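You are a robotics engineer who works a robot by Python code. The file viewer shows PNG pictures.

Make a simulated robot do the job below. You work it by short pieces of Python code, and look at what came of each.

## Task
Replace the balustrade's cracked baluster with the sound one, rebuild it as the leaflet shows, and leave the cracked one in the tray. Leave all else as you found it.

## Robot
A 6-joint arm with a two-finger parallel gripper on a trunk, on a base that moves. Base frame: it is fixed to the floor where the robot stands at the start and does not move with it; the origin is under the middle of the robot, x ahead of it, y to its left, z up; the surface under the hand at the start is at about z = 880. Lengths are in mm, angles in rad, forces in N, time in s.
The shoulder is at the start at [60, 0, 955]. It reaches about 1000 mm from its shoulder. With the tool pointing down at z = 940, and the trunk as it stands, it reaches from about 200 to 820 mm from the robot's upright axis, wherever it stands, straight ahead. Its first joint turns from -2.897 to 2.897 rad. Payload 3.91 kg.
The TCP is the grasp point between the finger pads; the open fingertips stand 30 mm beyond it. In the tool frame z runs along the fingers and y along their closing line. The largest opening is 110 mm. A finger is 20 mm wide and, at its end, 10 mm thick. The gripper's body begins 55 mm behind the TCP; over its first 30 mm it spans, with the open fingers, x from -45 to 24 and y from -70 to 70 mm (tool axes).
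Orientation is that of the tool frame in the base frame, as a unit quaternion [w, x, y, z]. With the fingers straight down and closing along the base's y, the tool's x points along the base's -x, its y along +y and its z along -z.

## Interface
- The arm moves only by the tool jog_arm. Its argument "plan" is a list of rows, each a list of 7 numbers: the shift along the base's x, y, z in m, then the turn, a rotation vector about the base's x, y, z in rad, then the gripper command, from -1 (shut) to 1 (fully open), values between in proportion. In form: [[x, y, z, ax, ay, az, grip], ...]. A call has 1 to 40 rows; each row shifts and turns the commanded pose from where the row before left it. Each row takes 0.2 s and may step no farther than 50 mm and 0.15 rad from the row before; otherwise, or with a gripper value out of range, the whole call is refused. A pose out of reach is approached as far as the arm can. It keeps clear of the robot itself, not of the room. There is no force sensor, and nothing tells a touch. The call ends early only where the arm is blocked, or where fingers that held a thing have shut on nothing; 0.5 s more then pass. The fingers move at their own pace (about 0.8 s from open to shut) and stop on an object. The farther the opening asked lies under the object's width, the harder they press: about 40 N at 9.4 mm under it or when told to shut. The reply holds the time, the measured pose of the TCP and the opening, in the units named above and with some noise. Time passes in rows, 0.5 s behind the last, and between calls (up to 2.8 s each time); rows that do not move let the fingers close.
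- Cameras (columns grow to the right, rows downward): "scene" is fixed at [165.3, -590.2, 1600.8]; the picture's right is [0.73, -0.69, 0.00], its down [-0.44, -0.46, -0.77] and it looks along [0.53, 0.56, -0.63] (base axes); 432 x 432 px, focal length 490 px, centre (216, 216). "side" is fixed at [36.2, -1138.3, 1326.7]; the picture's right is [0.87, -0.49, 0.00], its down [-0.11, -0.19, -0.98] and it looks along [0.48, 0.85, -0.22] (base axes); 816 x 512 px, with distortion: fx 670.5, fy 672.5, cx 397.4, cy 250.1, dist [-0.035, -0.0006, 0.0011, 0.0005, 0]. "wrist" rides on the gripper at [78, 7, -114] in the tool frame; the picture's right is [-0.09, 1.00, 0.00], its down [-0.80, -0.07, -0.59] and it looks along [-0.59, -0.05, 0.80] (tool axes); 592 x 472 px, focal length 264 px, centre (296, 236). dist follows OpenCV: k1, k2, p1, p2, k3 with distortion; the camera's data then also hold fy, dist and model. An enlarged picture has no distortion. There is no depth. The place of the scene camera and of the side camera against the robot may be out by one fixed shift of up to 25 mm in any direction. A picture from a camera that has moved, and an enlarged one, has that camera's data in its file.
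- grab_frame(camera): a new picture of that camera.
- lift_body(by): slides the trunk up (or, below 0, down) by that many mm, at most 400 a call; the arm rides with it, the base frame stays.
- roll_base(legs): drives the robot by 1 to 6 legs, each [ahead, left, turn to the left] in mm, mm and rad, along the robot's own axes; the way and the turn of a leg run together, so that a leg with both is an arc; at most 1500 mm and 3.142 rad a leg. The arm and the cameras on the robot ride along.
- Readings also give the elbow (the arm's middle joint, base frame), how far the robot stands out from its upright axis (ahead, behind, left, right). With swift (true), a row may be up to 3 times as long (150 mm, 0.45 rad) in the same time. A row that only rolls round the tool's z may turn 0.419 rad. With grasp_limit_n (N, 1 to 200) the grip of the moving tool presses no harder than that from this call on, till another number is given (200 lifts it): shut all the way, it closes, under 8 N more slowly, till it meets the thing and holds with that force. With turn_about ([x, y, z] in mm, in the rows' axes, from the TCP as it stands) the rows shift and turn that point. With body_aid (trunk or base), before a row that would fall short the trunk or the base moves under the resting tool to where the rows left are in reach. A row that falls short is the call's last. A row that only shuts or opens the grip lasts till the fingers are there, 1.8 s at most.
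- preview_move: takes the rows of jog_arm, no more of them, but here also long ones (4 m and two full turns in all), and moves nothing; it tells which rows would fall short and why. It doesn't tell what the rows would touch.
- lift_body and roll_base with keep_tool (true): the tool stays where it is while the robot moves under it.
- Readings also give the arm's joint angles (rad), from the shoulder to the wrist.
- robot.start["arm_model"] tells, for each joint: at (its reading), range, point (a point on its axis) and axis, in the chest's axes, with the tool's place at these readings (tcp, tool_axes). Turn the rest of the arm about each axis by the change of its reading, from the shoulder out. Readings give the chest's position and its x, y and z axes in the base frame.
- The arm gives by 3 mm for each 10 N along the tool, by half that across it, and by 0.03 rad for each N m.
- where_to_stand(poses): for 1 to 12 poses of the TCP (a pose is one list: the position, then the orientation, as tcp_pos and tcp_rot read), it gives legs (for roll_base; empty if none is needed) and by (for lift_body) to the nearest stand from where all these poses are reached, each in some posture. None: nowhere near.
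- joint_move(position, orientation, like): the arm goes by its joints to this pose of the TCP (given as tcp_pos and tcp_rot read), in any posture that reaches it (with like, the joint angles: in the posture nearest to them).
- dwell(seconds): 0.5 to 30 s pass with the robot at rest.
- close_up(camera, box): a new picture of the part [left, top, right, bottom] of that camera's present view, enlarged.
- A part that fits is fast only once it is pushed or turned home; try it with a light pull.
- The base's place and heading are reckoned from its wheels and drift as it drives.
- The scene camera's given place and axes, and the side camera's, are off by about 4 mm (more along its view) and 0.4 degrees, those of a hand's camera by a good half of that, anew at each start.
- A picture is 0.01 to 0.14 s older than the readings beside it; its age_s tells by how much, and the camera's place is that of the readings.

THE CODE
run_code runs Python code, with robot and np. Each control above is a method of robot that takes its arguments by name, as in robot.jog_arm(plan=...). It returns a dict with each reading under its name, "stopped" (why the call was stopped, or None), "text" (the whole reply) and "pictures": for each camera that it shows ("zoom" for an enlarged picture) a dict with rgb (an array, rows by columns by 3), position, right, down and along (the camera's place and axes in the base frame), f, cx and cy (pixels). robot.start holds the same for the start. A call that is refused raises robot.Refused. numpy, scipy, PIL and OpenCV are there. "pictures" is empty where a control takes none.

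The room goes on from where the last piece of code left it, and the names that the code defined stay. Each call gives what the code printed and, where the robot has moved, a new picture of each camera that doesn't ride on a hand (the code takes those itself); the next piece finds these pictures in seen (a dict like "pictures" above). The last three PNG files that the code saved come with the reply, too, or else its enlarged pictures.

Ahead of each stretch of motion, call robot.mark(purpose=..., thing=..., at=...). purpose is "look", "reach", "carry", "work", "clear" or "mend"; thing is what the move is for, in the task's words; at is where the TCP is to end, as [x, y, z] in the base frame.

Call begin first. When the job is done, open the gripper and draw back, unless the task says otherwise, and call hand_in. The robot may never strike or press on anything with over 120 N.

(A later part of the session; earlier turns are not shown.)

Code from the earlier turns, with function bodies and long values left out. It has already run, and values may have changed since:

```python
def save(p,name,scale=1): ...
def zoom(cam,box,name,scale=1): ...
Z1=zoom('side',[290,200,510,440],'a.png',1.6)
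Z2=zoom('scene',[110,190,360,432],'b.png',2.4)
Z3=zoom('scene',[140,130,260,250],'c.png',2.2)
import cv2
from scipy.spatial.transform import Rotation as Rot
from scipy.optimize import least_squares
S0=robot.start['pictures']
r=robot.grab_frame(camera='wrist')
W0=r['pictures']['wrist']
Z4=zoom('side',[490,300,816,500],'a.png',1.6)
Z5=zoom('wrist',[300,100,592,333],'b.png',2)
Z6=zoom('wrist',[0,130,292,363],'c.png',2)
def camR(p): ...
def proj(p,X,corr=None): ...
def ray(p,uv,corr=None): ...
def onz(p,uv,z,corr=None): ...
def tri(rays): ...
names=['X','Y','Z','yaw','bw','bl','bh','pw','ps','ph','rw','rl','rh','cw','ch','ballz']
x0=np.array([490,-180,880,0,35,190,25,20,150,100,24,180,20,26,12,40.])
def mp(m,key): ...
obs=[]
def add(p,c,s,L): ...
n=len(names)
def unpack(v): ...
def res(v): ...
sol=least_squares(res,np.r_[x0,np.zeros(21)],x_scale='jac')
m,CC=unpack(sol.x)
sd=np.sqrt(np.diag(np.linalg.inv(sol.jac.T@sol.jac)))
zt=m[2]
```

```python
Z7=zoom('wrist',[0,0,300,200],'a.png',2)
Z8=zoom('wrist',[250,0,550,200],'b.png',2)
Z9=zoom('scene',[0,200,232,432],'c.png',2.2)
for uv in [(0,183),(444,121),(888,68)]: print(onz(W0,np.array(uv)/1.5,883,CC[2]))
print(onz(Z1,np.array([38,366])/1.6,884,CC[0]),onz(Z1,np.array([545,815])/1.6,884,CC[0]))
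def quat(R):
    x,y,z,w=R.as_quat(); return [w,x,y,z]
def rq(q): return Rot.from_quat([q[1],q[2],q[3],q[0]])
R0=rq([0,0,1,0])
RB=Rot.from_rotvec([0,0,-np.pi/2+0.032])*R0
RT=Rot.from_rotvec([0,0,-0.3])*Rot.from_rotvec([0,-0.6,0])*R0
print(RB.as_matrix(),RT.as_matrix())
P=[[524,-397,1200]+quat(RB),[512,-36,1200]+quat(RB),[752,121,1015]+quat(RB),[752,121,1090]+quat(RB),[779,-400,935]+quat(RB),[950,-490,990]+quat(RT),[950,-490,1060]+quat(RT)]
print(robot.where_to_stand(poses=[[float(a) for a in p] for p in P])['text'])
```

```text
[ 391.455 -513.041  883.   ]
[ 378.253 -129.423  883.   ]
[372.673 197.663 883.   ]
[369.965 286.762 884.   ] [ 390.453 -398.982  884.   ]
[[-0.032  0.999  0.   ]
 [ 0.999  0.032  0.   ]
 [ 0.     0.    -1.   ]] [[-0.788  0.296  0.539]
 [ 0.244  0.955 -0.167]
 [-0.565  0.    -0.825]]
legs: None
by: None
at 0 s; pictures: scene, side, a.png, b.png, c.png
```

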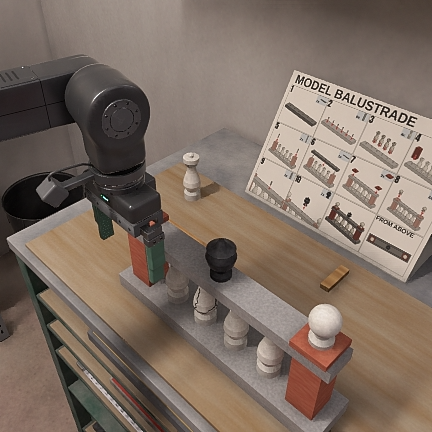

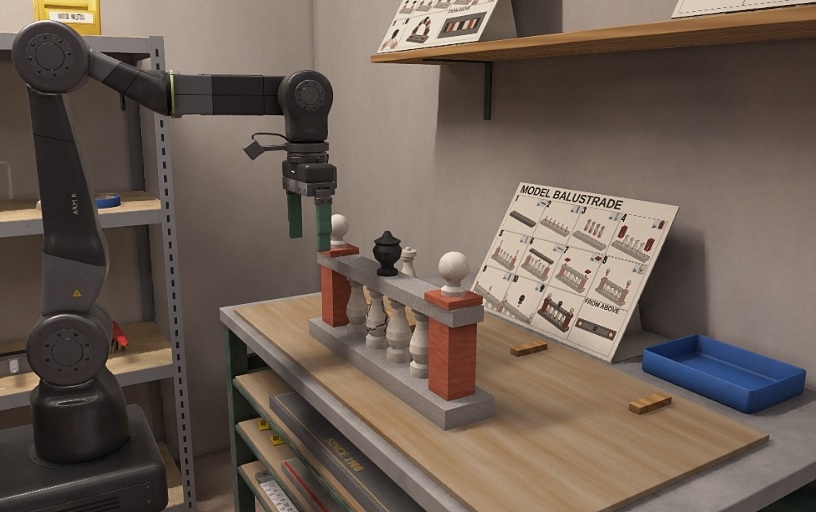

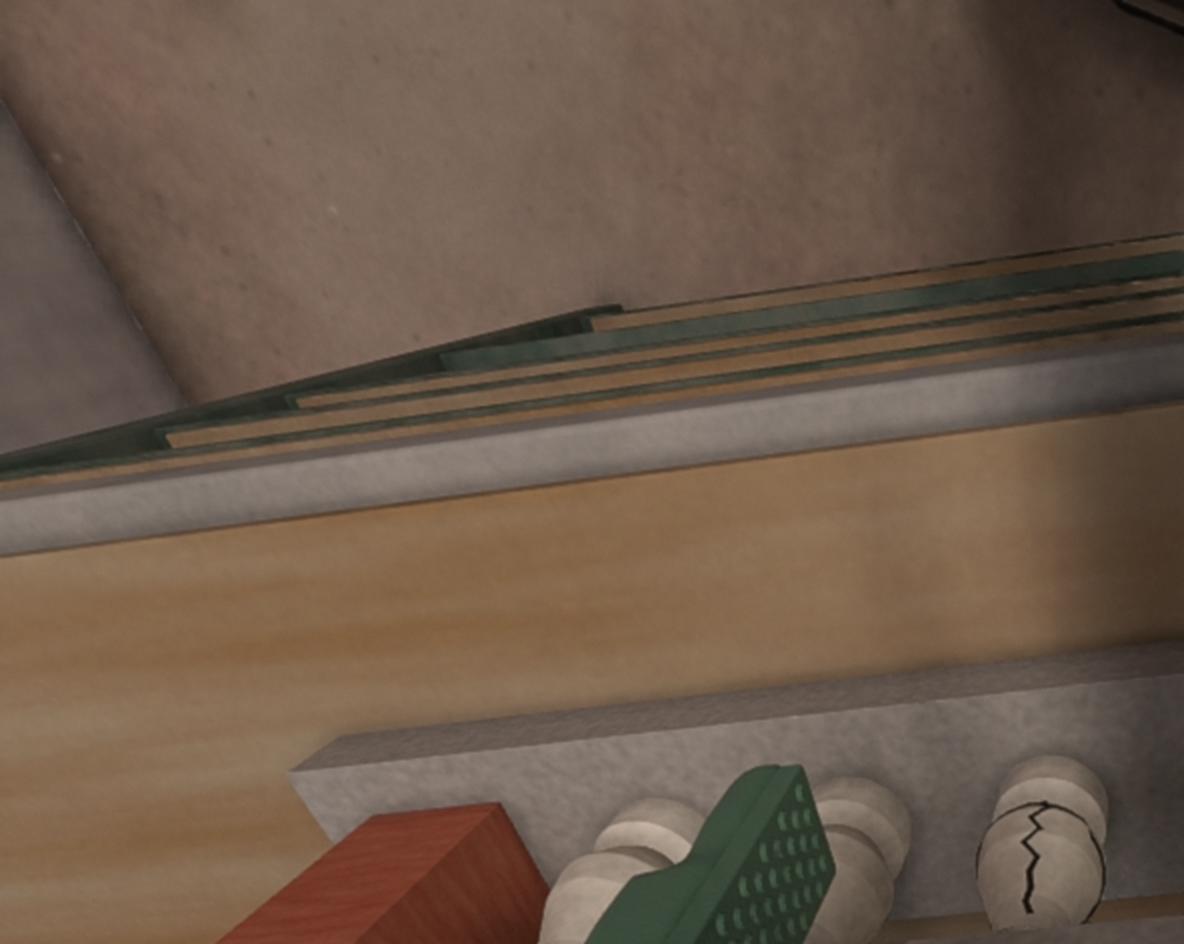

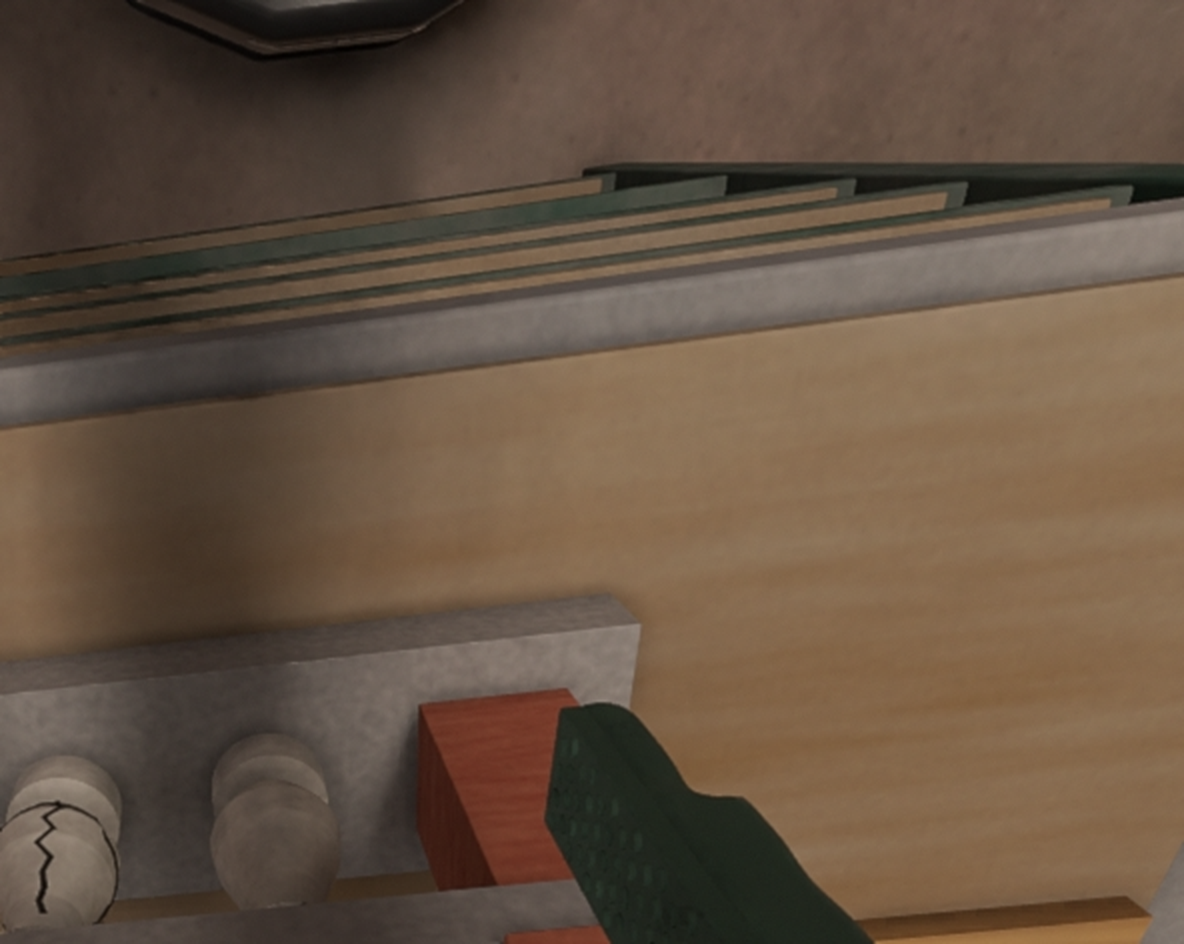

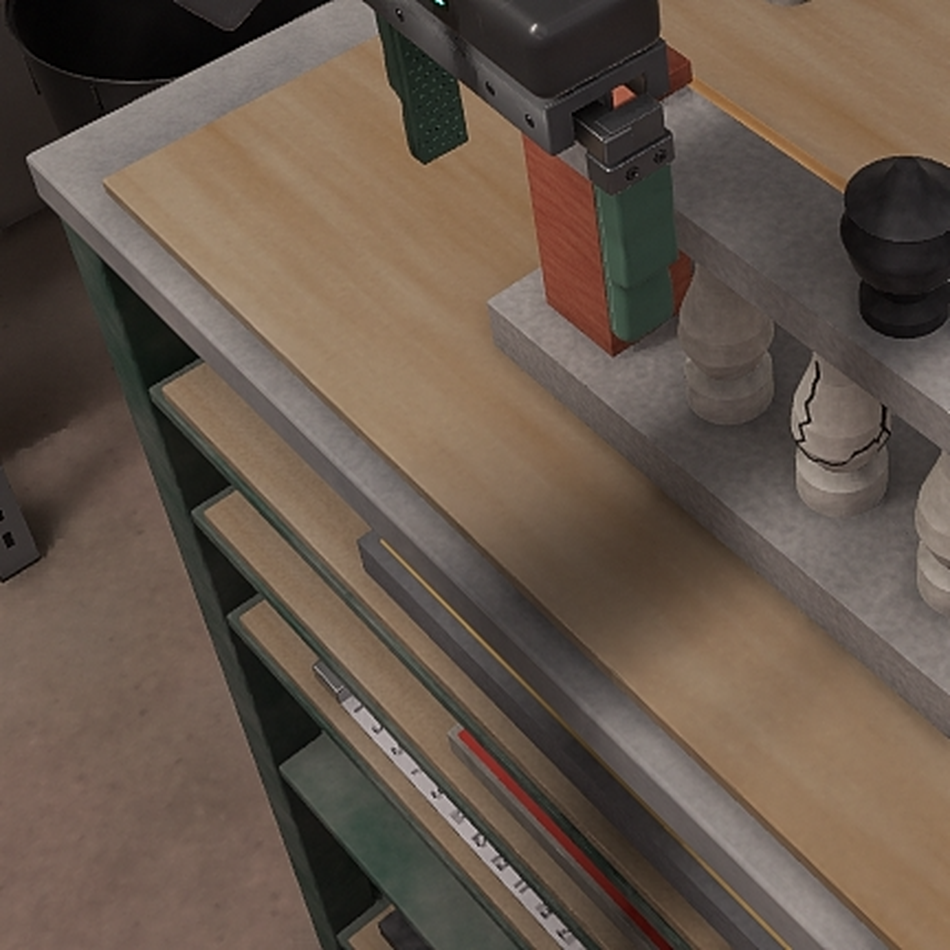

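```python
AM=robot.start['arm_model']
def fk(q,chest):
    p=np.array(AM['tcp'],float); R=Rot.from_matrix(np.array(AM['tool_axes']).T)
    for i in range(6,-1,-1):
        ax=np.array(AM['axis'][i]); 
        if not ax.any(): continue
        r=Rot.from_rotvec(ax/np.linalg.norm(ax)*(q[i]-AM['at'][i])); o=np.array(AM['point'][i])
        p=o+r.apply(p-o); R=r*R
    return p+chest,R
def ik(p,R,chest,q0=None):
    idx=[0,1,3,4,5,6]; q=np.array(AM['at'] if q0 is None else q0,float)
    def f(v):
        q[idx]=v; a,b=fk(q,chest); return np.r_[a-p,200*(b*R.inv()).as_rotvec()]
    s=least_squares(f,q[idx],bounds=([AM['range'][i][0] for i in idx],[AM['range'][i][1] for i in idx]))
    q[idx]=s.x; return q.copy(),np.linalg.norm(s.fun)
for ch in [(55,-230,1095),(55,-230,1055),(40,-230,1095)]:
    print(ch)
    for p in P: print(p[:3],*ik(np.array(p[:3]),rq(p[3:]),np.array(ch)))
F=lambda L:[[float(a) for a in p] for p in L]
for sub in [P[:5],P[5:],P[4:5],P[4:6]]:
    print(robot.where_to_stand(poses=F(sub))['text'])
print(onz(Z7,np.array([620,305])/2,0,CC[2]),onz(Z8,np.array([585,170])/2,0,CC[2]),onz(Z7,np.array([0,100])/2,0,CC[2]),onz(Z8,np.array([262,60])/2,30,CC[2]))
```

```text
(55, -230, 1095)
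[524, -397, 1200] [0.24  0.33  0.    1.42  0.    1.392 1.298] 3.4486651214927666e-13
[512, -36, 1200] [-0.601  0.33   0.     1.42   0.     1.392  2.14 ] 1.625895473398256e-13
[752, 121, 1015] [-0.593  1.156  0.     0.539  0.     1.447  2.131] 2.3577229884493525e-13
[752, 121, 1090] [-0.592  1.11   0.     0.423  0.     1.609  2.131] 2.354930876070079e-11
[779, -400, 935] [0.156 1.134 0.    0.826 0.    1.182 1.383] 3.797681869113589e-14
[950, -490, 990] [ 0.217  1.324  0.     0.37  -0.062  0.851  0.11 ] 8.293479834733426e-12
[950, -490, 1060] [ 0.217  1.27   0.     0.287 -0.056  0.987  0.1  ] 1.7307697961585462e-13
(55, -230, 1055)
[524, -397, 1200] [0.24  0.306 0.    1.336 0.    1.5   1.298] 5.016703614773483e-13
[512, -36, 1200] [-0.601  0.306  0.     1.336  0.     1.5    2.14 ] 3.828694608795873e-13
[752, 121, 1015] [-0.592  1.127  0.     0.485  0.     1.529  2.131] 3.3841137908115753e-13
[752, 121, 1090] [-0.592  1.102  0.     0.328  0.     1.711  2.131] 3.69190234968678e-13
[779, -400, 935] [0.156 1.084 0.    0.807 0.    1.251 1.383] 2.5244281193479037e-13
[950, -490, 990] [ 0.217  1.289  0.     0.331 -0.059  0.924  0.104] 4.1316559424437746e-13
[950, -490, 1060] [ 0.217  1.257  0.     0.203 -0.053  1.084  0.094] 4.592702491604307e-13
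(40, -230, 1095)
[524, -397, 1200] [0.232 0.361 0.    1.38  0.    1.401 1.306] 4.998242168307205e-13
[512, -36, 1200] [-0.582  0.36   0.     1.381  0.     1.4    2.121] 2.883257198459177e-14
[752, 121, 1015] [-0.581  1.2    0.     0.448  0.     1.493  2.12 ] 1.4936482808803002e-11
[752, 121, 1090] [-0.581  1.162  0.     0.318  0.     1.662  2.12 ] 1.6244325115515694e-13
[779, -400, 935] [0.153 1.168 0.    0.751 0.    1.222 1.386] 4.832855272971253e-13
[950, -490, 990] [ 0.213  1.387  0.     0.234 -0.062  0.923  0.11 ] 1.711589044659044e-11
[950, -490, 1060] [ 0.213  1.346  0.     0.127 -0.056  1.072  0.099] 5.378936604517013e-13
legs: [[75.0, -75.0, 0.0]]
by: 100.0
legs: [[75.0, -375.0, 0.0]]
by: 100.0
legs: [[75.0, -300.0, 0.0]]
by: 100.0
legs: [[75.0, -375.0, 0.0]]
by: 100.0
[ 409.876 -701.1      0.   ] [380.321 256.429   0.   ] [  199.896 -1214.177     0.   ] [273.826 -51.396  30.   ]
at 0 s; pictures: scene, side
```

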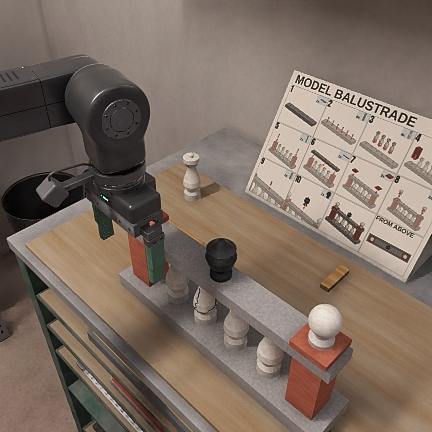

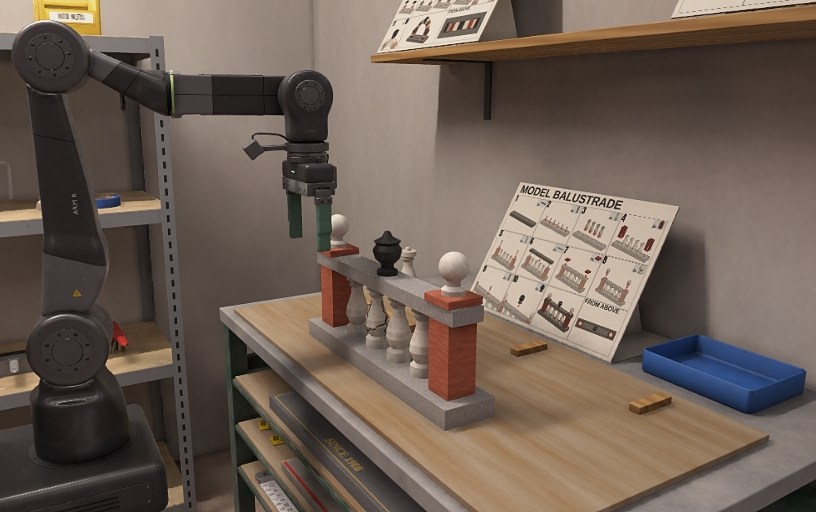

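```python
import time
def mosaic(cam,box,k=6):
    W,H={'scene':(432,432),'side':(816,512),'wrist':(592,472)}[cam]
    tw,th=int(W/k),int(H/k)
    def starts(a,b,t,mx):
        nn=max(1,int(np.ceil((b-a-4)/(t-4))))
        return [int(np.clip(round(v),0,mx-t)) for v in (np.linspace(a,b-t,nn) if nn>1 else [(a+b-t)/2])]
    tiles=[robot.close_up(camera=cam,box=[x,y,x+tw,y+th])['pictures']['zoom'] for y in starts(box[1],box[3],th,H) for x in starts(box[0],box[2],tw,W)]
    t0=tiles[0]; f=t0['f']
    l=min(-t['cx']*f/t['f'] for t in tiles); tp=min(-t['cy']*f/t['f'] for t in tiles)
    rr=max((t['rgb'].shape[1]-t['cx'])*f/t['f'] for t in tiles); bt=max((t['rgb'].shape[0]-t['cy'])*f/t['f'] for t in tiles)
    w,h=int(rr-l),int(bt-tp); acc=np.zeros((h,w,3),np.float32); wt=np.zeros((h,w),np.float32)
    for t in tiles:
        s=f/t['f']; A=np.array([[s,0,s*(0.5-t['cx'])-l-0.5],[0,s,s*(0.5-t['cy'])-tp-0.5]])
        acc+=cv2.warpAffine(t['rgb'].astype(np.float32),A,(w,h)); wt+=cv2.warpAffine(np.ones(t['rgb'].shape[:2],np.float32),A,(w,h))
    o={a:np.mean([t[a] for t in tiles],0) for a in ['position','right','down','along']}
    o.update(f=f,cx=-l,cy=-tp,rgb=np.clip(acc/np.maximum(wt,1e-3)[...,None],0,255).astype(np.uint8),cam=cam)
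    return o
t=time.time()
REFside=mosaic('side',[275,185,510,435]); REFscene=mosaic('scene',[85,140,360,432],5)
REFwrist=mosaic('wrist',[0,130,560,360],3)
print(time.time()-t,REFside['rgb'].shape,REFscene['rgb'].shape)
save(REFside,'a.png');save(REFscene,'b.png');save(REFwrist,'c.png')
print([robot.grab_frame(camera='wrist')['pictures']['wrist']['position'] for i in range(3)], repr(W0['right'].tolist()))
```

```text
10.910595178604126 (1498, 1412, 3) (1466, 1381, 3)
[array([ 340.8, -124.8, 1242.1]), array([ 340.8, -124.8, 1242.1]), array([ 340.8, -124.8, 1242.1])] [0.0871, 0.9962, 0.0014]
at 0 s; pictures: a.png, b.png, c.png
```

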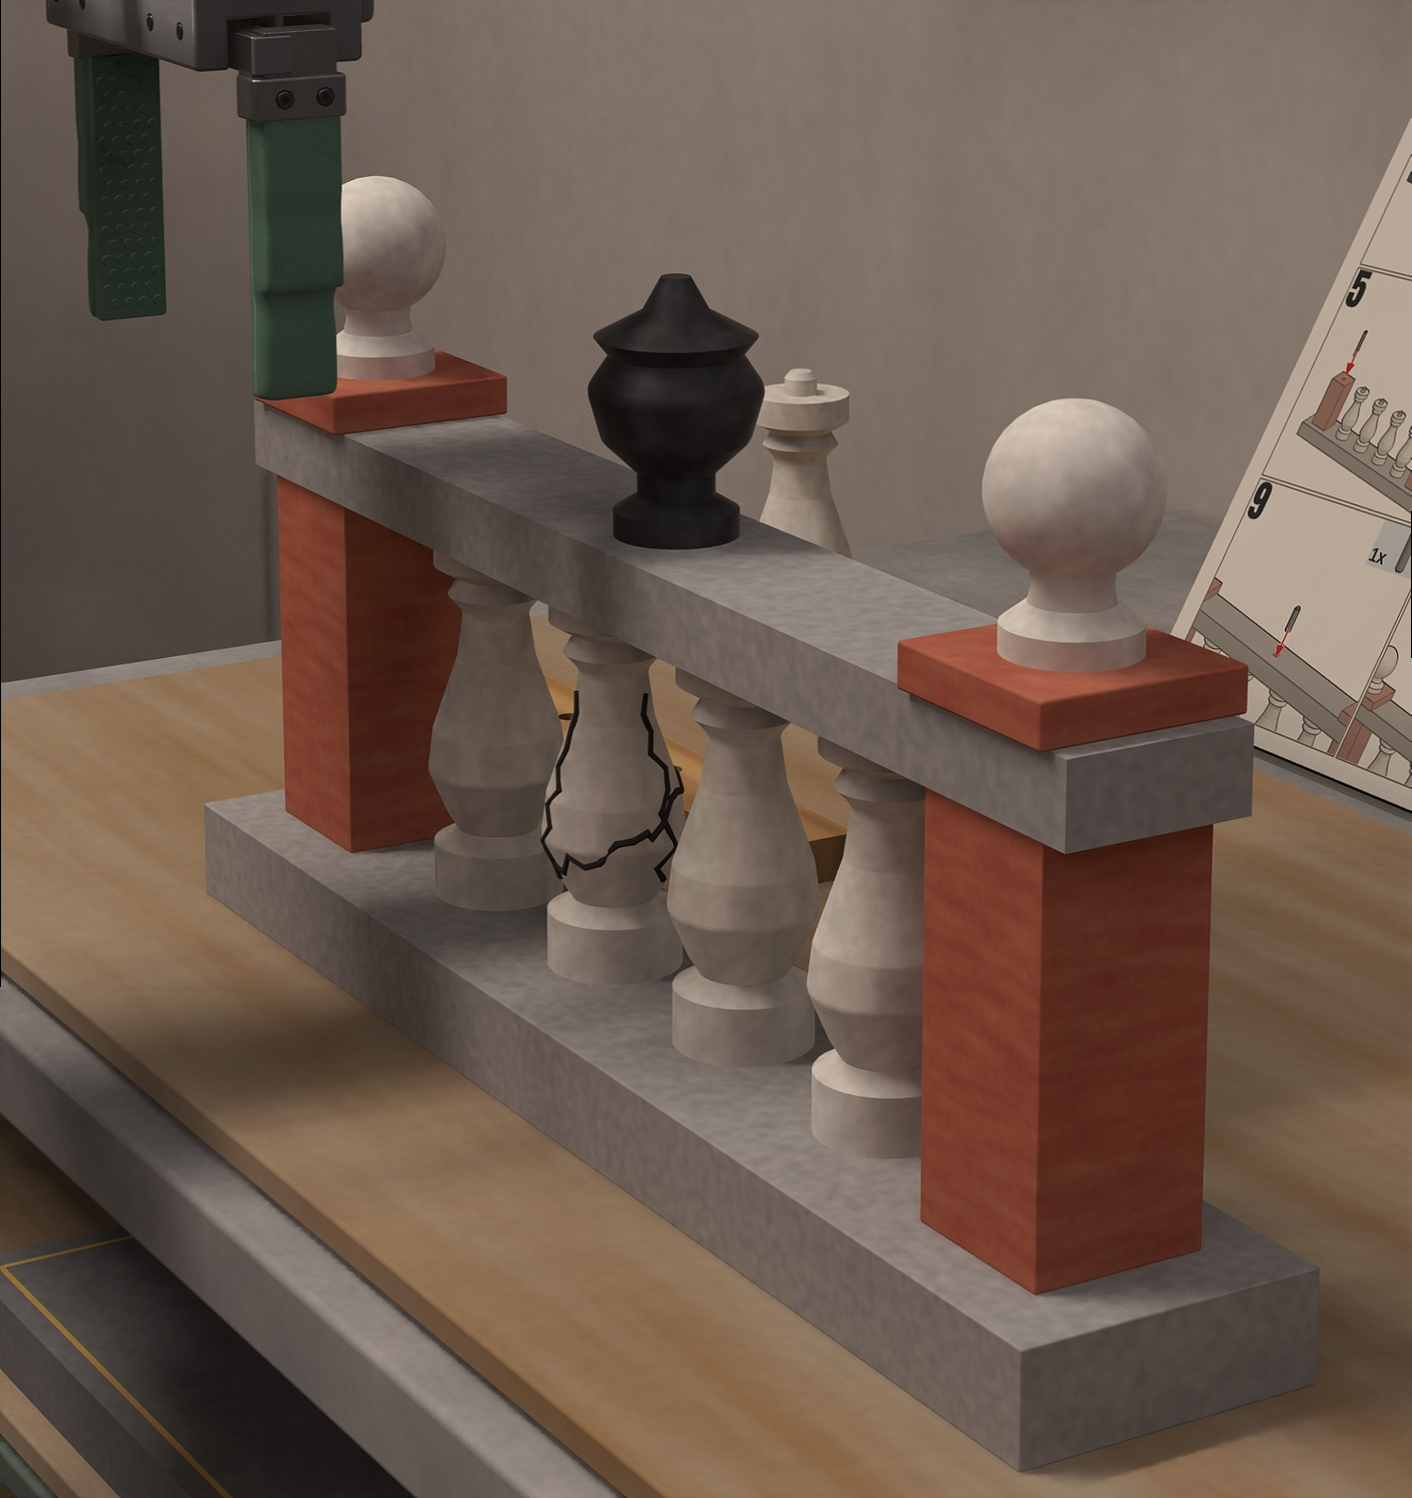

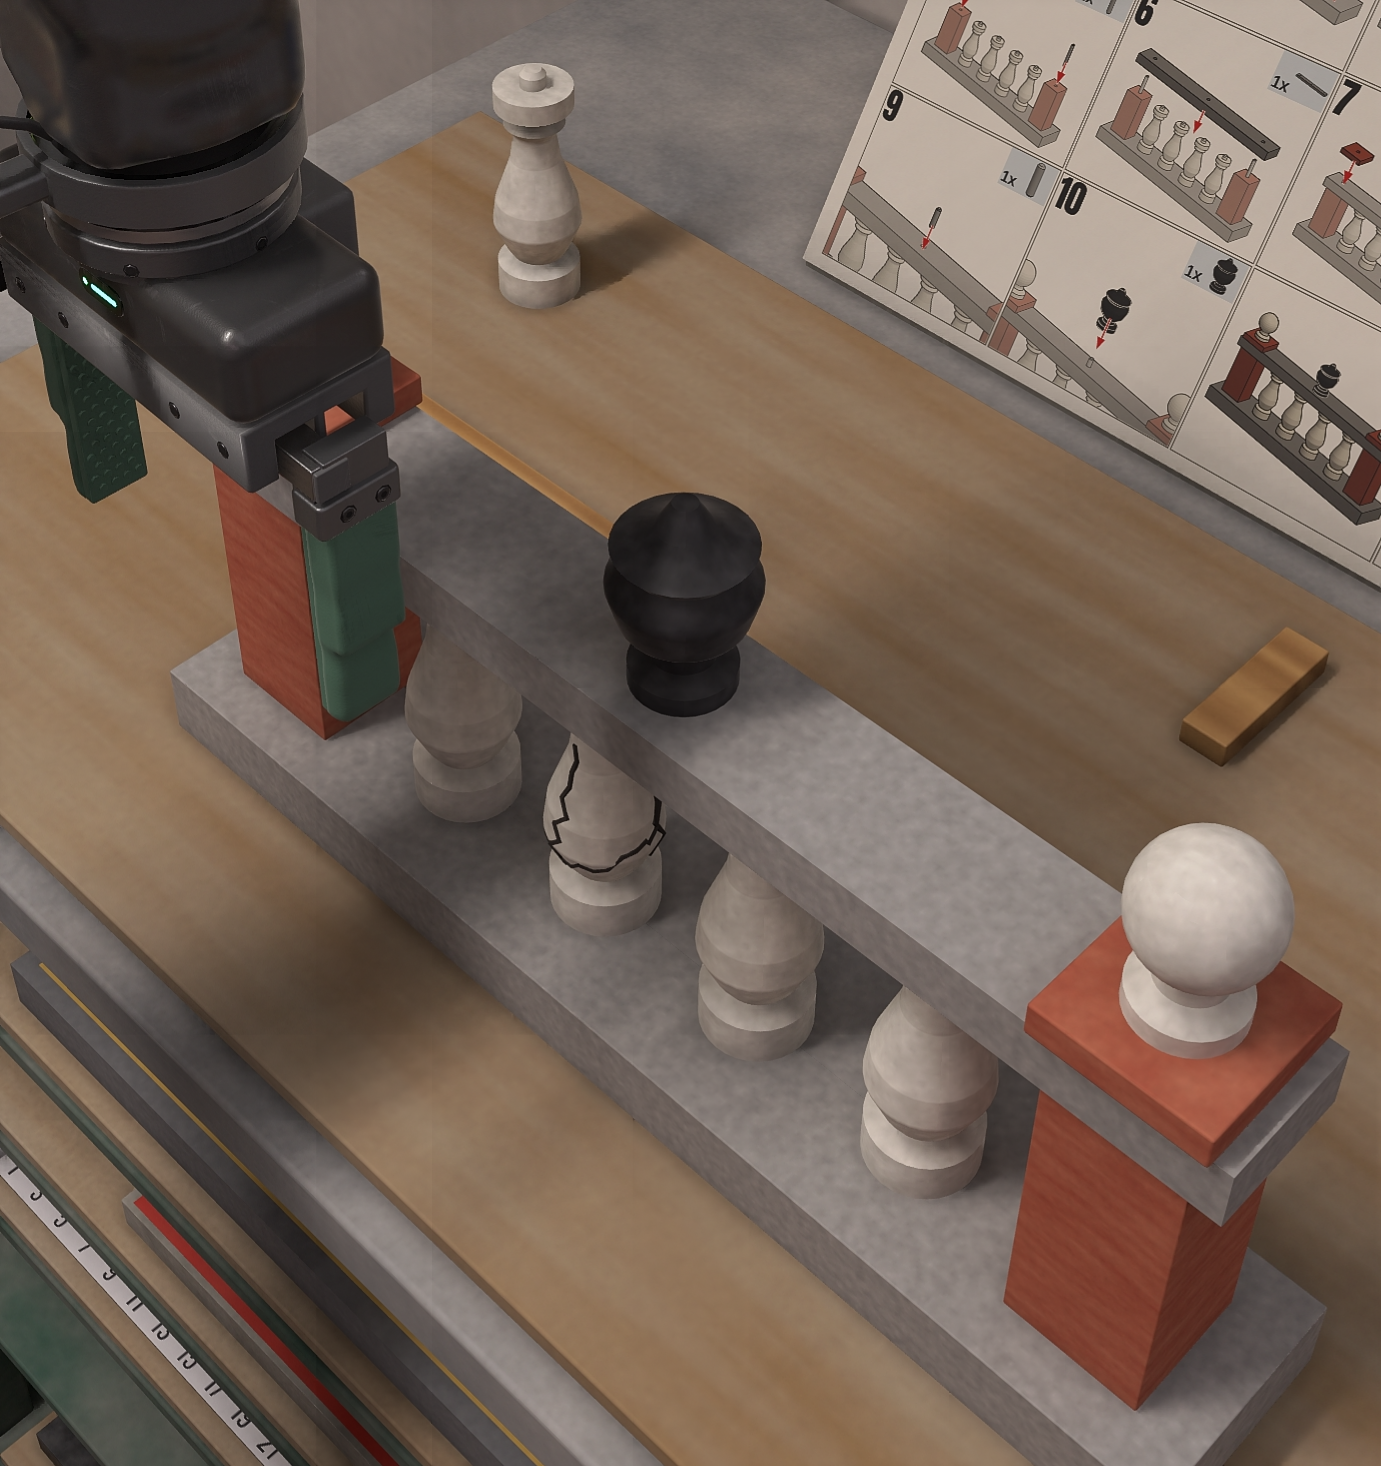

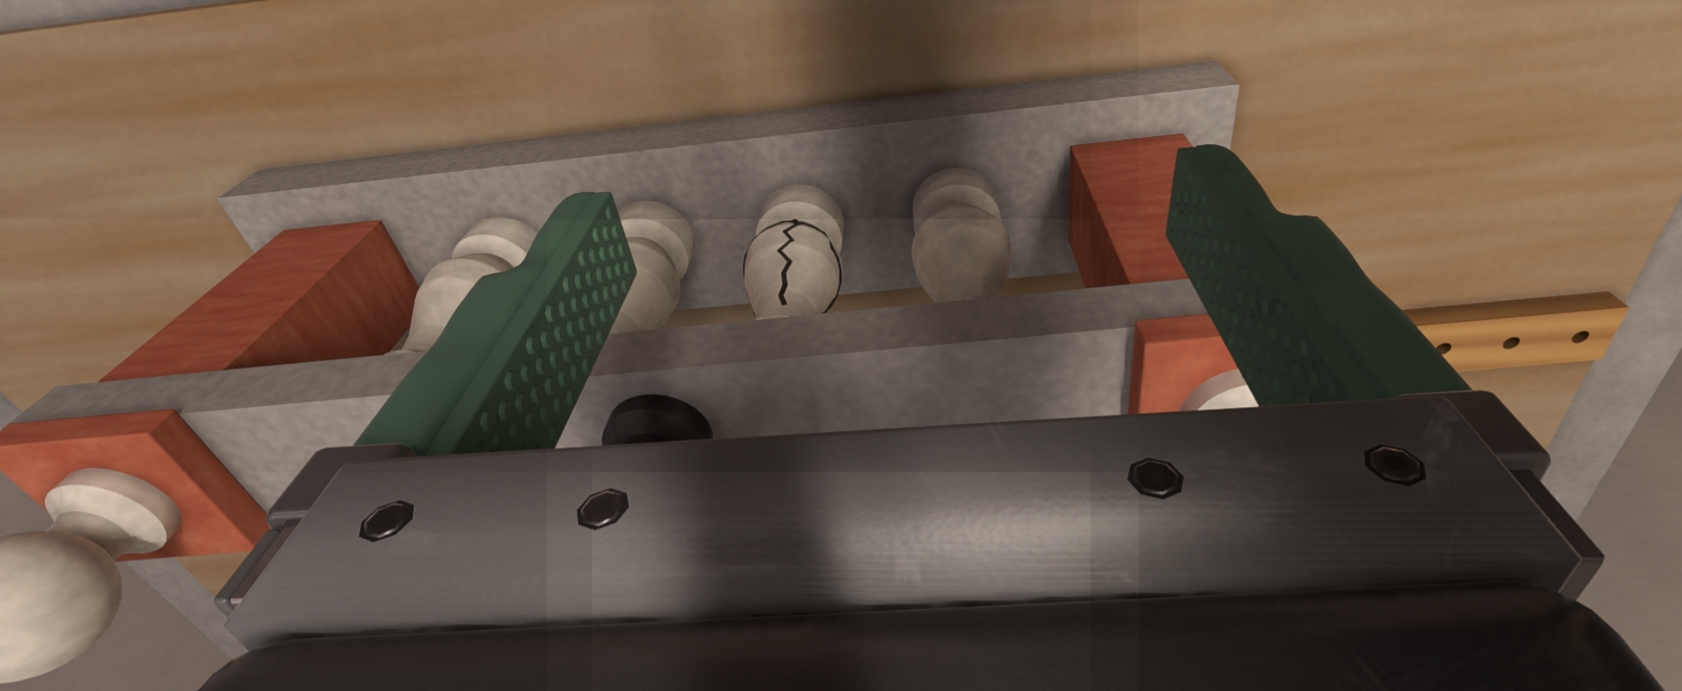

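```python
robot.mark(purpose='reach',thing='right ball of the balustrade',at=[524,-397,1120])
r=robot.lift_body(by=120); print(r['text'])
r=robot.roll_base(legs=[[65,-240,0]]); print(r['text'])
last=r
W1=mosaic('wrist',[0,0,592,360],3); save(W1,'a.png'); print({a:b for a,b in W1.items() if a!='rgb'})
```

```text
clock: 2.0
tcp_pos: [418.4, -130.5, 1246.9]
tcp_rot: [-0.001, 0.0, 1.0, 0.0]
grip_width: 110.0
joint angles: [0.176, 0.154, 0.0, 1.431, 0.0, 1.557, -0.176]
elbow: [78.5, -3.9, 1506.6]
trunk travel left (down, up): [-490.0, 50.0]
robot x, y, heading: [-3.4, 1.4, 0.003]
stands out: [468.0, 280.0, 280.0, 280.0]
chest position: [0.7, 0.5, 1074.3]
chest axes: [[1.0, 0.0, -0.0004], [0.0, 1.0, 0.0003], [0.0004, -0.0003, 1.0]]
clock: 4.2
tcp_pos: [482.3, -372.3, 1247.0]
tcp_rot: [0.0, -0.001, 1.0, 0.0]
grip_width: 110.0
joint angles: [0.176, 0.154, 0.0, 1.431, 0.0, 1.559, -0.176]
elbow: [139.3, -244.0, 1505.9]
trunk travel left (down, up): [-490.0, 50.0]
robot x, y, heading: [64.6, -243.7, 0.001]
stands out: [468.0, 280.0, 280.0, 280.0]
chest position: [64.1, -242.4, 1075.3]
chest axes: [[1.0, 0.0016, -0.0004], [-0.0016, 1.0, 0.0004], [0.0004, -0.0004, 1.0]]
{'position': array([ 406.4, -365.7, 1363.2]), 'right': array([0.087, 0.996, 0.   ]), 'down': array([ 0.801, -0.07 ,  0.594]), 'along': array([ 0.592, -0.051, -0.804]), 'f': 793.5, 'cx': 889.5, 'cy': 709.2, 'cam': 'wrist'}
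at 4 s; pictures: scene, side, a.png
```

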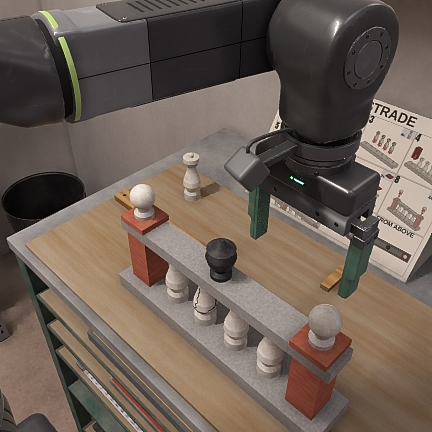

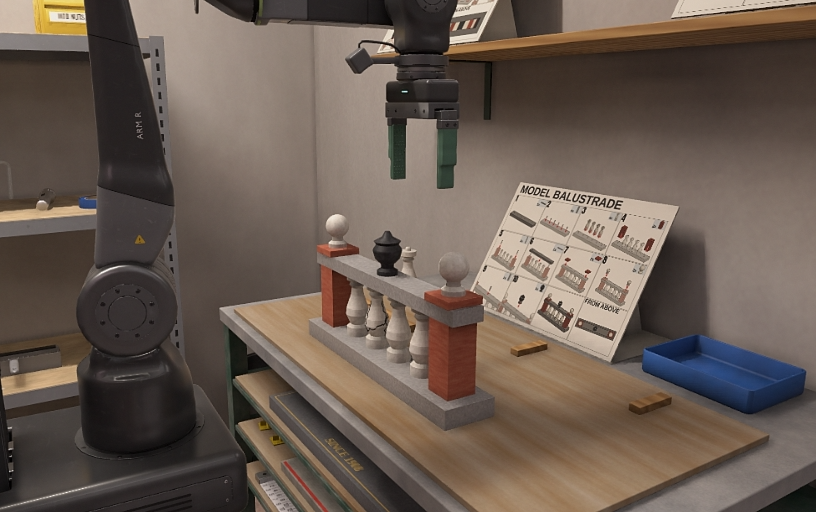

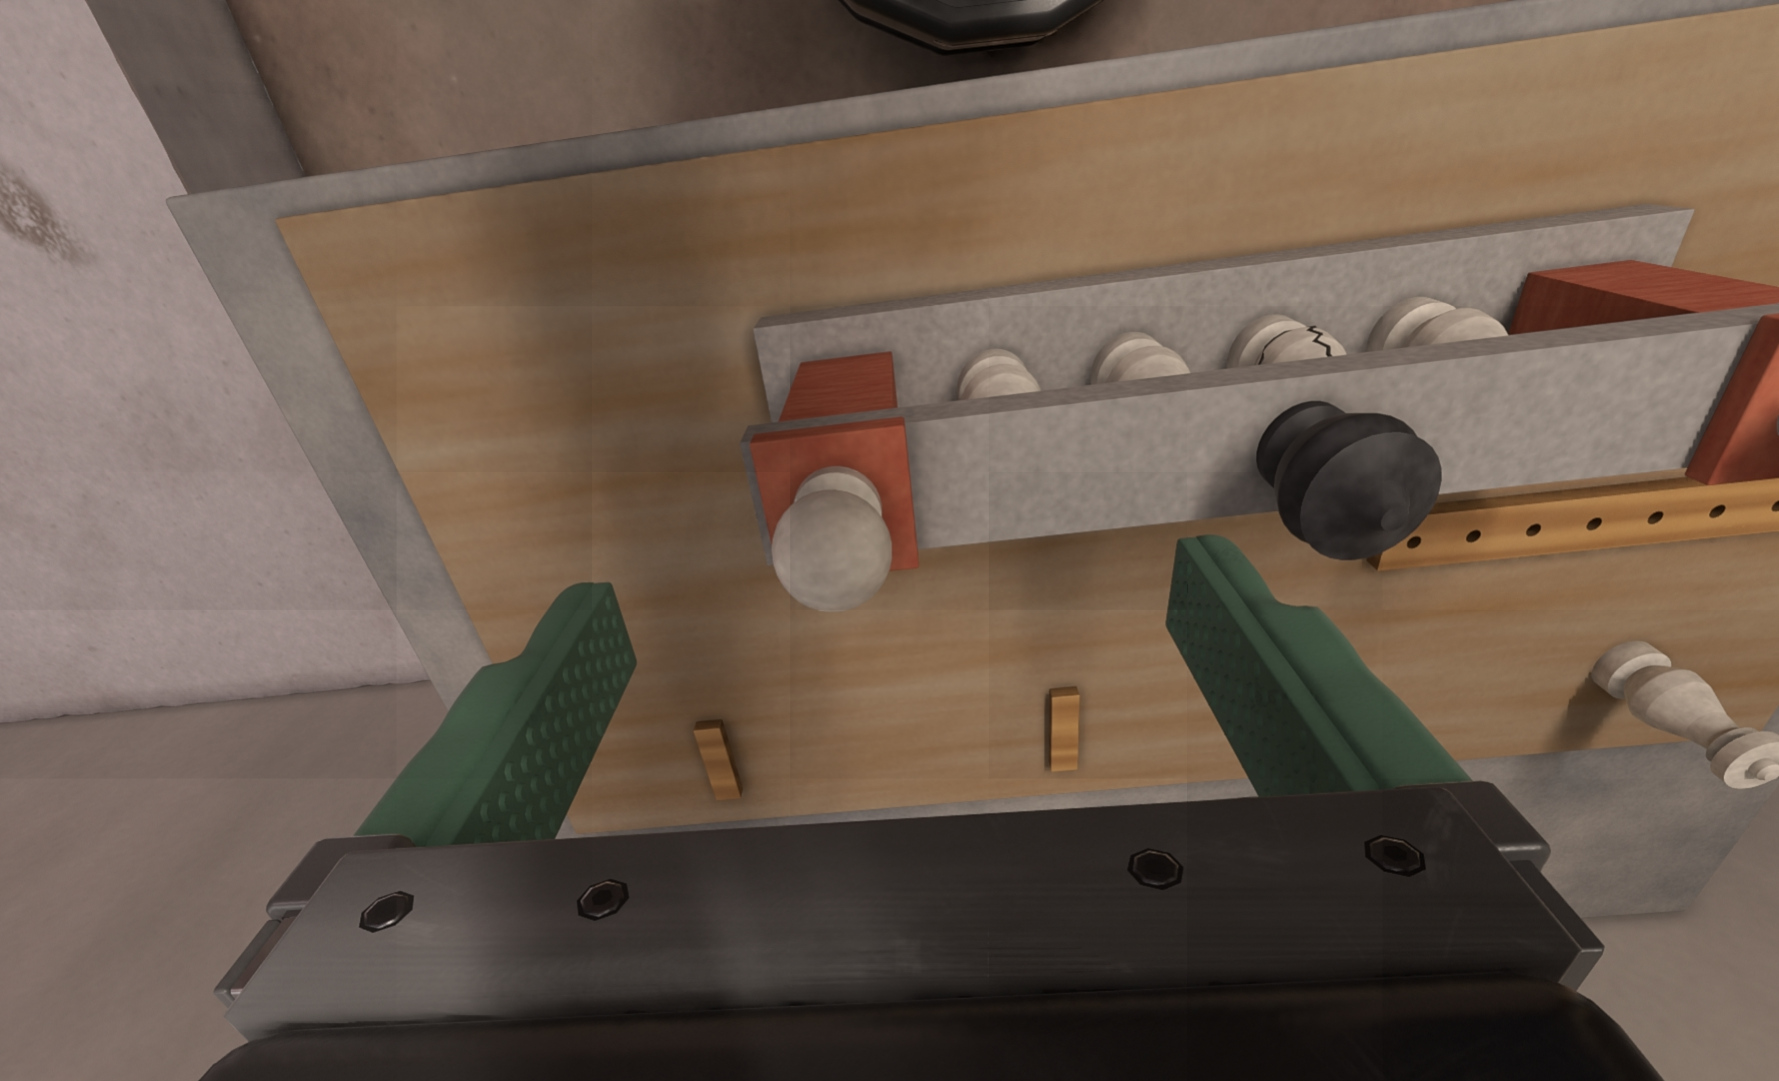

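```python
G1side=mosaic('side',[360,70,490,195]); G1scene=mosaic('scene',[235,160,385,305],4)
REF2side=mosaic('side',[285,200,510,435]); REF2scene=mosaic('scene',[100,140,360,432],5)
cmd_p=np.array(last['tcp_pos'],float); cmd_R=Rot.from_rotvec([0,0,0.0005])*R0; cmd_g=1.0
LOG=[(cmd_p.copy(),cmd_R,last)]
POSE={'W1':(cmd_p.copy(),cmd_R),'W0':(np.array([417.9,-130.3,1127.3]),R0)}
def g_of(w): return float(np.clip(w/55-1,-1,1))
def rows_from(poses,grips):
    rows=[];p,R=cmd_p,cmd_R
    for (a,b),g in zip(poses,grips):
        rows.append([float(v) for v in np.r_[(a-p)/1000,(b*R.inv()).as_rotvec(),g]]);p,R=a,b
    return rows
def send(poses,grips,**kw):
    global cmd_p,cmd_R,cmd_g,last
    rows=rows_from(poses,grips)
    r=robot.jog_arm(plan=rows,**kw); last=r
    cmd_p,cmd_R,cmd_g=np.array(poses[-1][0],float),poses[-1][1],grips[-1]
    LOG.append((cmd_p.copy(),cmd_R,r))
    print('t',r['clock'],'rows',len(rows),'cmd',cmd_p,'err',np.array(r['tcp_pos'])-cmd_p,(rq(r['tcp_rot'])*cmd_R.inv()).as_rotvec(),'grip',r['grip_width'],'stopped',r['stopped'],'chest',r['chest position'])
    if r['stopped']: print(r['text']); raise RuntimeError('stopped')
    return r
def path(pts,R=None,v=42,acc=14,w=0.135,blend=25,vend=None,vstart=None,rot_span=(0,1)):
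    """rounded path through pts with eased speed (mm per row); turn spread over rot_span of its length"""
    pts=[cmd_p.copy()]+[np.array(p,float) for p in pts]; R=cmd_R if R is None else R
    bl=blend if isinstance(blend,(list,tuple)) else [blend]*len(pts)
    D=[pts[0]]
    for i in range(1,len(pts)-1):
        a,b,c=pts[i-1:i+2]; la,lc=np.linalg.norm(a-b),np.linalg.norm(c-b)
        A=b+(a-b)/la*min(bl[i-1],la*(0.9 if i==1 else 0.5)); C=b+(c-b)/lc*min(bl[i-1],lc*(0.9 if i==len(pts)-2 else 0.5))
        D+=[(1-t)**2*A+2*t*(1-t)*b+t*t*C for t in np.linspace(0,1,12)]
    D=np.array(D+[pts[-1]]); s=np.r_[0,np.cumsum(np.linalg.norm(np.diff(D,axis=0),axis=1))]; L=max(s[-1],1e-6)
    rv=(R*cmd_R.inv()).as_rotvec(); ang=np.linalg.norm(rv); s0,s1=rot_span[0]*L,rot_span[1]*L
    u=np.linspace(0,L,2001); um=(u[1:]+u[:-1])/2
    a0=acc if vstart is None else vstart; a1=acc if vend is None else vend
    vv=np.minimum(v,np.minimum(np.sqrt(2*a0*um+4),np.sqrt(2*a1*(L-um)+2)))
    if ang>1e-6: vv=np.where((um>=s0)&(um<=s1),np.minimum(vv,w*(s1-s0)/ang),vv)
    T=np.r_[0,np.cumsum(np.diff(u)/vv)]; N=max(1,int(np.ceil(T[-1])))
    ss=np.interp(np.arange(1,N+1)/N*T[-1],T,u)
    return [(np.array([np.interp(x,s,D[:,k]) for k in range(3)]),Rot.from_rotvec(rv*np.clip((x-s0)/(s1-s0),0,1))*cmd_R) for x in ss]
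def go(pts,R=None,width=None,limit=None,**kw):
    P=path(pts,R,**kw); g=cmd_g if width is None else g_of(width)
    return send(P,[g]*len(P),**({} if limit is None else {'grasp_limit_n':limit}))
def grip(width,limit=None):
    return send([(cmd_p.copy(),cmd_R)],[g_of(width)],**({} if limit is None else {'grasp_limit_n':limit}))
robot.mark(purpose='reach',thing='right ball',at=[524,-397,1120])
go([[524,-397,1170]],RB,width=76,w=0.3)
POSE['W2']=(cmd_p.copy(),cmd_R)
W2=mosaic('wrist',[0,0,592,360],3); save(W2,'a.png')
G2side=mosaic('side',[390,100,520,330]); G2scene=mosaic('scene',[270,150,420,390],4)
save(G2side,'b.png');save(G2scene,'c.png')
```

```text
Traceback (most recent call last):
  File "code11", line 46, in <module>
    go([[524,-397,1170]],RB,width=76,w=0.3)
    ~~^^^^^^^^^^^^^^^^^^^^^^^^^^^^^^^^^^^^^
  File "code11", line 42, in go
    return send(P,[g]*len(P),**({} if limit is None else {'grasp_limit_n':limit}))
  File "code11", line 16, in send
    r=robot.jog_arm(plan=rows,**kw); last=r
Refused: row 2 steps farther than a row can; nothing moved
at 4 s; pictures: scene, side, 101_zoom.png, 102_zoom.png, 103_zoom.png
```

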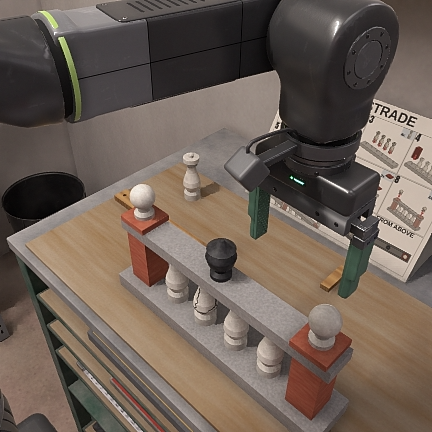

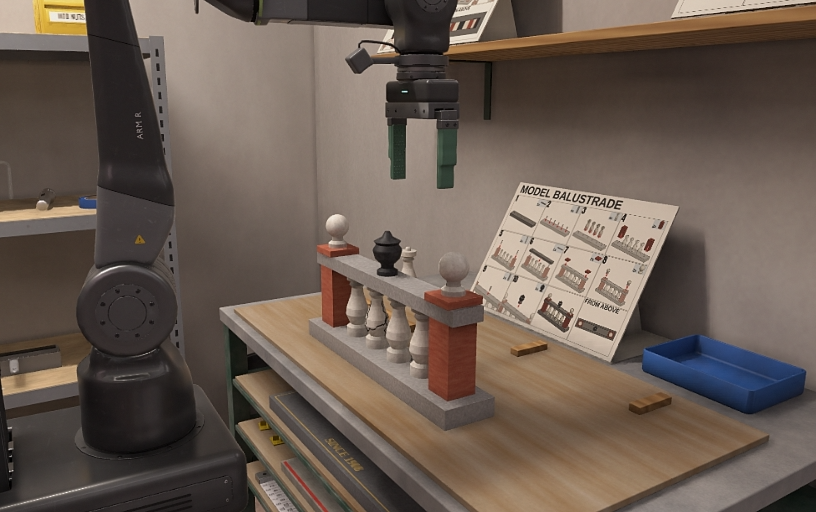

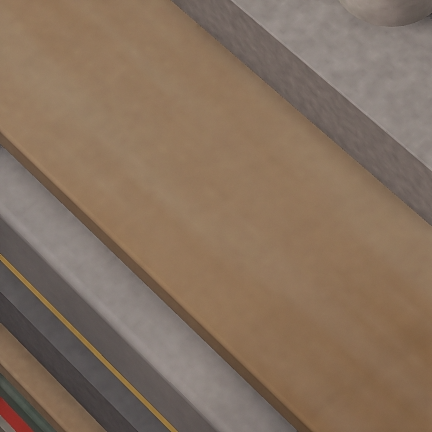

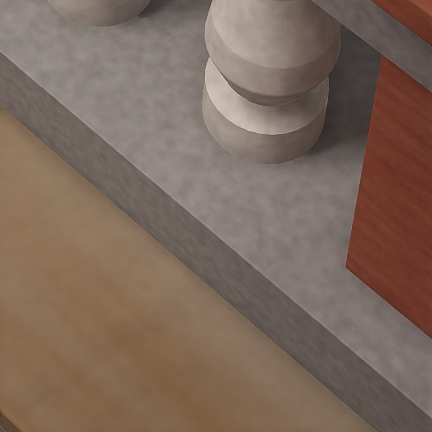

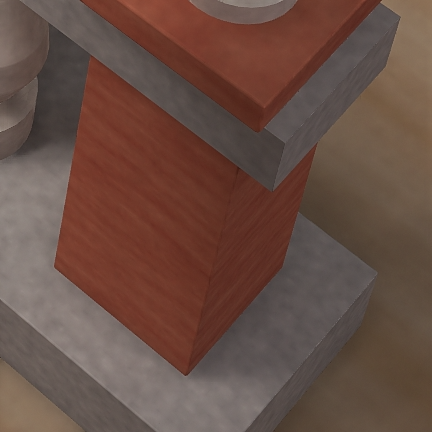

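```python
go([[524,-397,1170]],RB,width=76,w=0.145)
POSE['W2']=(cmd_p.copy(),cmd_R)
W2=mosaic('wrist',[0,0,592,360],3); save(W2,'a.png')
G2side=mosaic('side',[390,100,520,330]); G2scene=mosaic('scene',[270,150,420,390],4)
save(G2side,'b.png');save(G2scene,'c.png')
print(last['text']); print({a:b for a,b in W2.items() if a!='rgb'})
```

```text
t 7.4 rows 12 cmd [ 524. -397. 1170.] err [-1.7  1.8  2.3] [ 0.006  0.    -0.001] grip 76.0 stopped None chest [64.3, -242.5, 1075.3]
clock: 7.4
tcp_pos: [522.3, -395.2, 1172.3]
tcp_rot: [-0.002, 0.696, 0.718, 0.002]
grip_width: 76.0
joint angles: [0.218, 0.304, 0.0, 1.477, 0.005, 1.36, 1.321]
elbow: [201.6, -256.9, 1499.7]
joints allow a turn about the tool's z of: [1.571, -4.189]
trunk travel left (down, up): [-490.0, 50.0]
robot x, y, heading: [64.6, -243.8, 0.001]
stands out: [516.0, 280.0, 280.0, 280.0]
chest position: [64.3, -242.5, 1075.3]
chest axes: [[1.0, 0.0016, -0.0006], [-0.0016, 1.0, 0.0004], [0.0006, -0.0003, 1.0]]
{'position': array([ 528.4, -319.6, 1285. ]), 'right': array([ 0.998, -0.058,  0.   ]), 'down': array([-0.047, -0.806,  0.59 ]), 'along': array([-0.034, -0.59 , -0.807]), 'f': 793.5, 'cx': 889.5, 'cy': 709.2, 'cam': 'wrist'}
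at 7 s; pictures: scene, side, a.png, b.png, c.png
```

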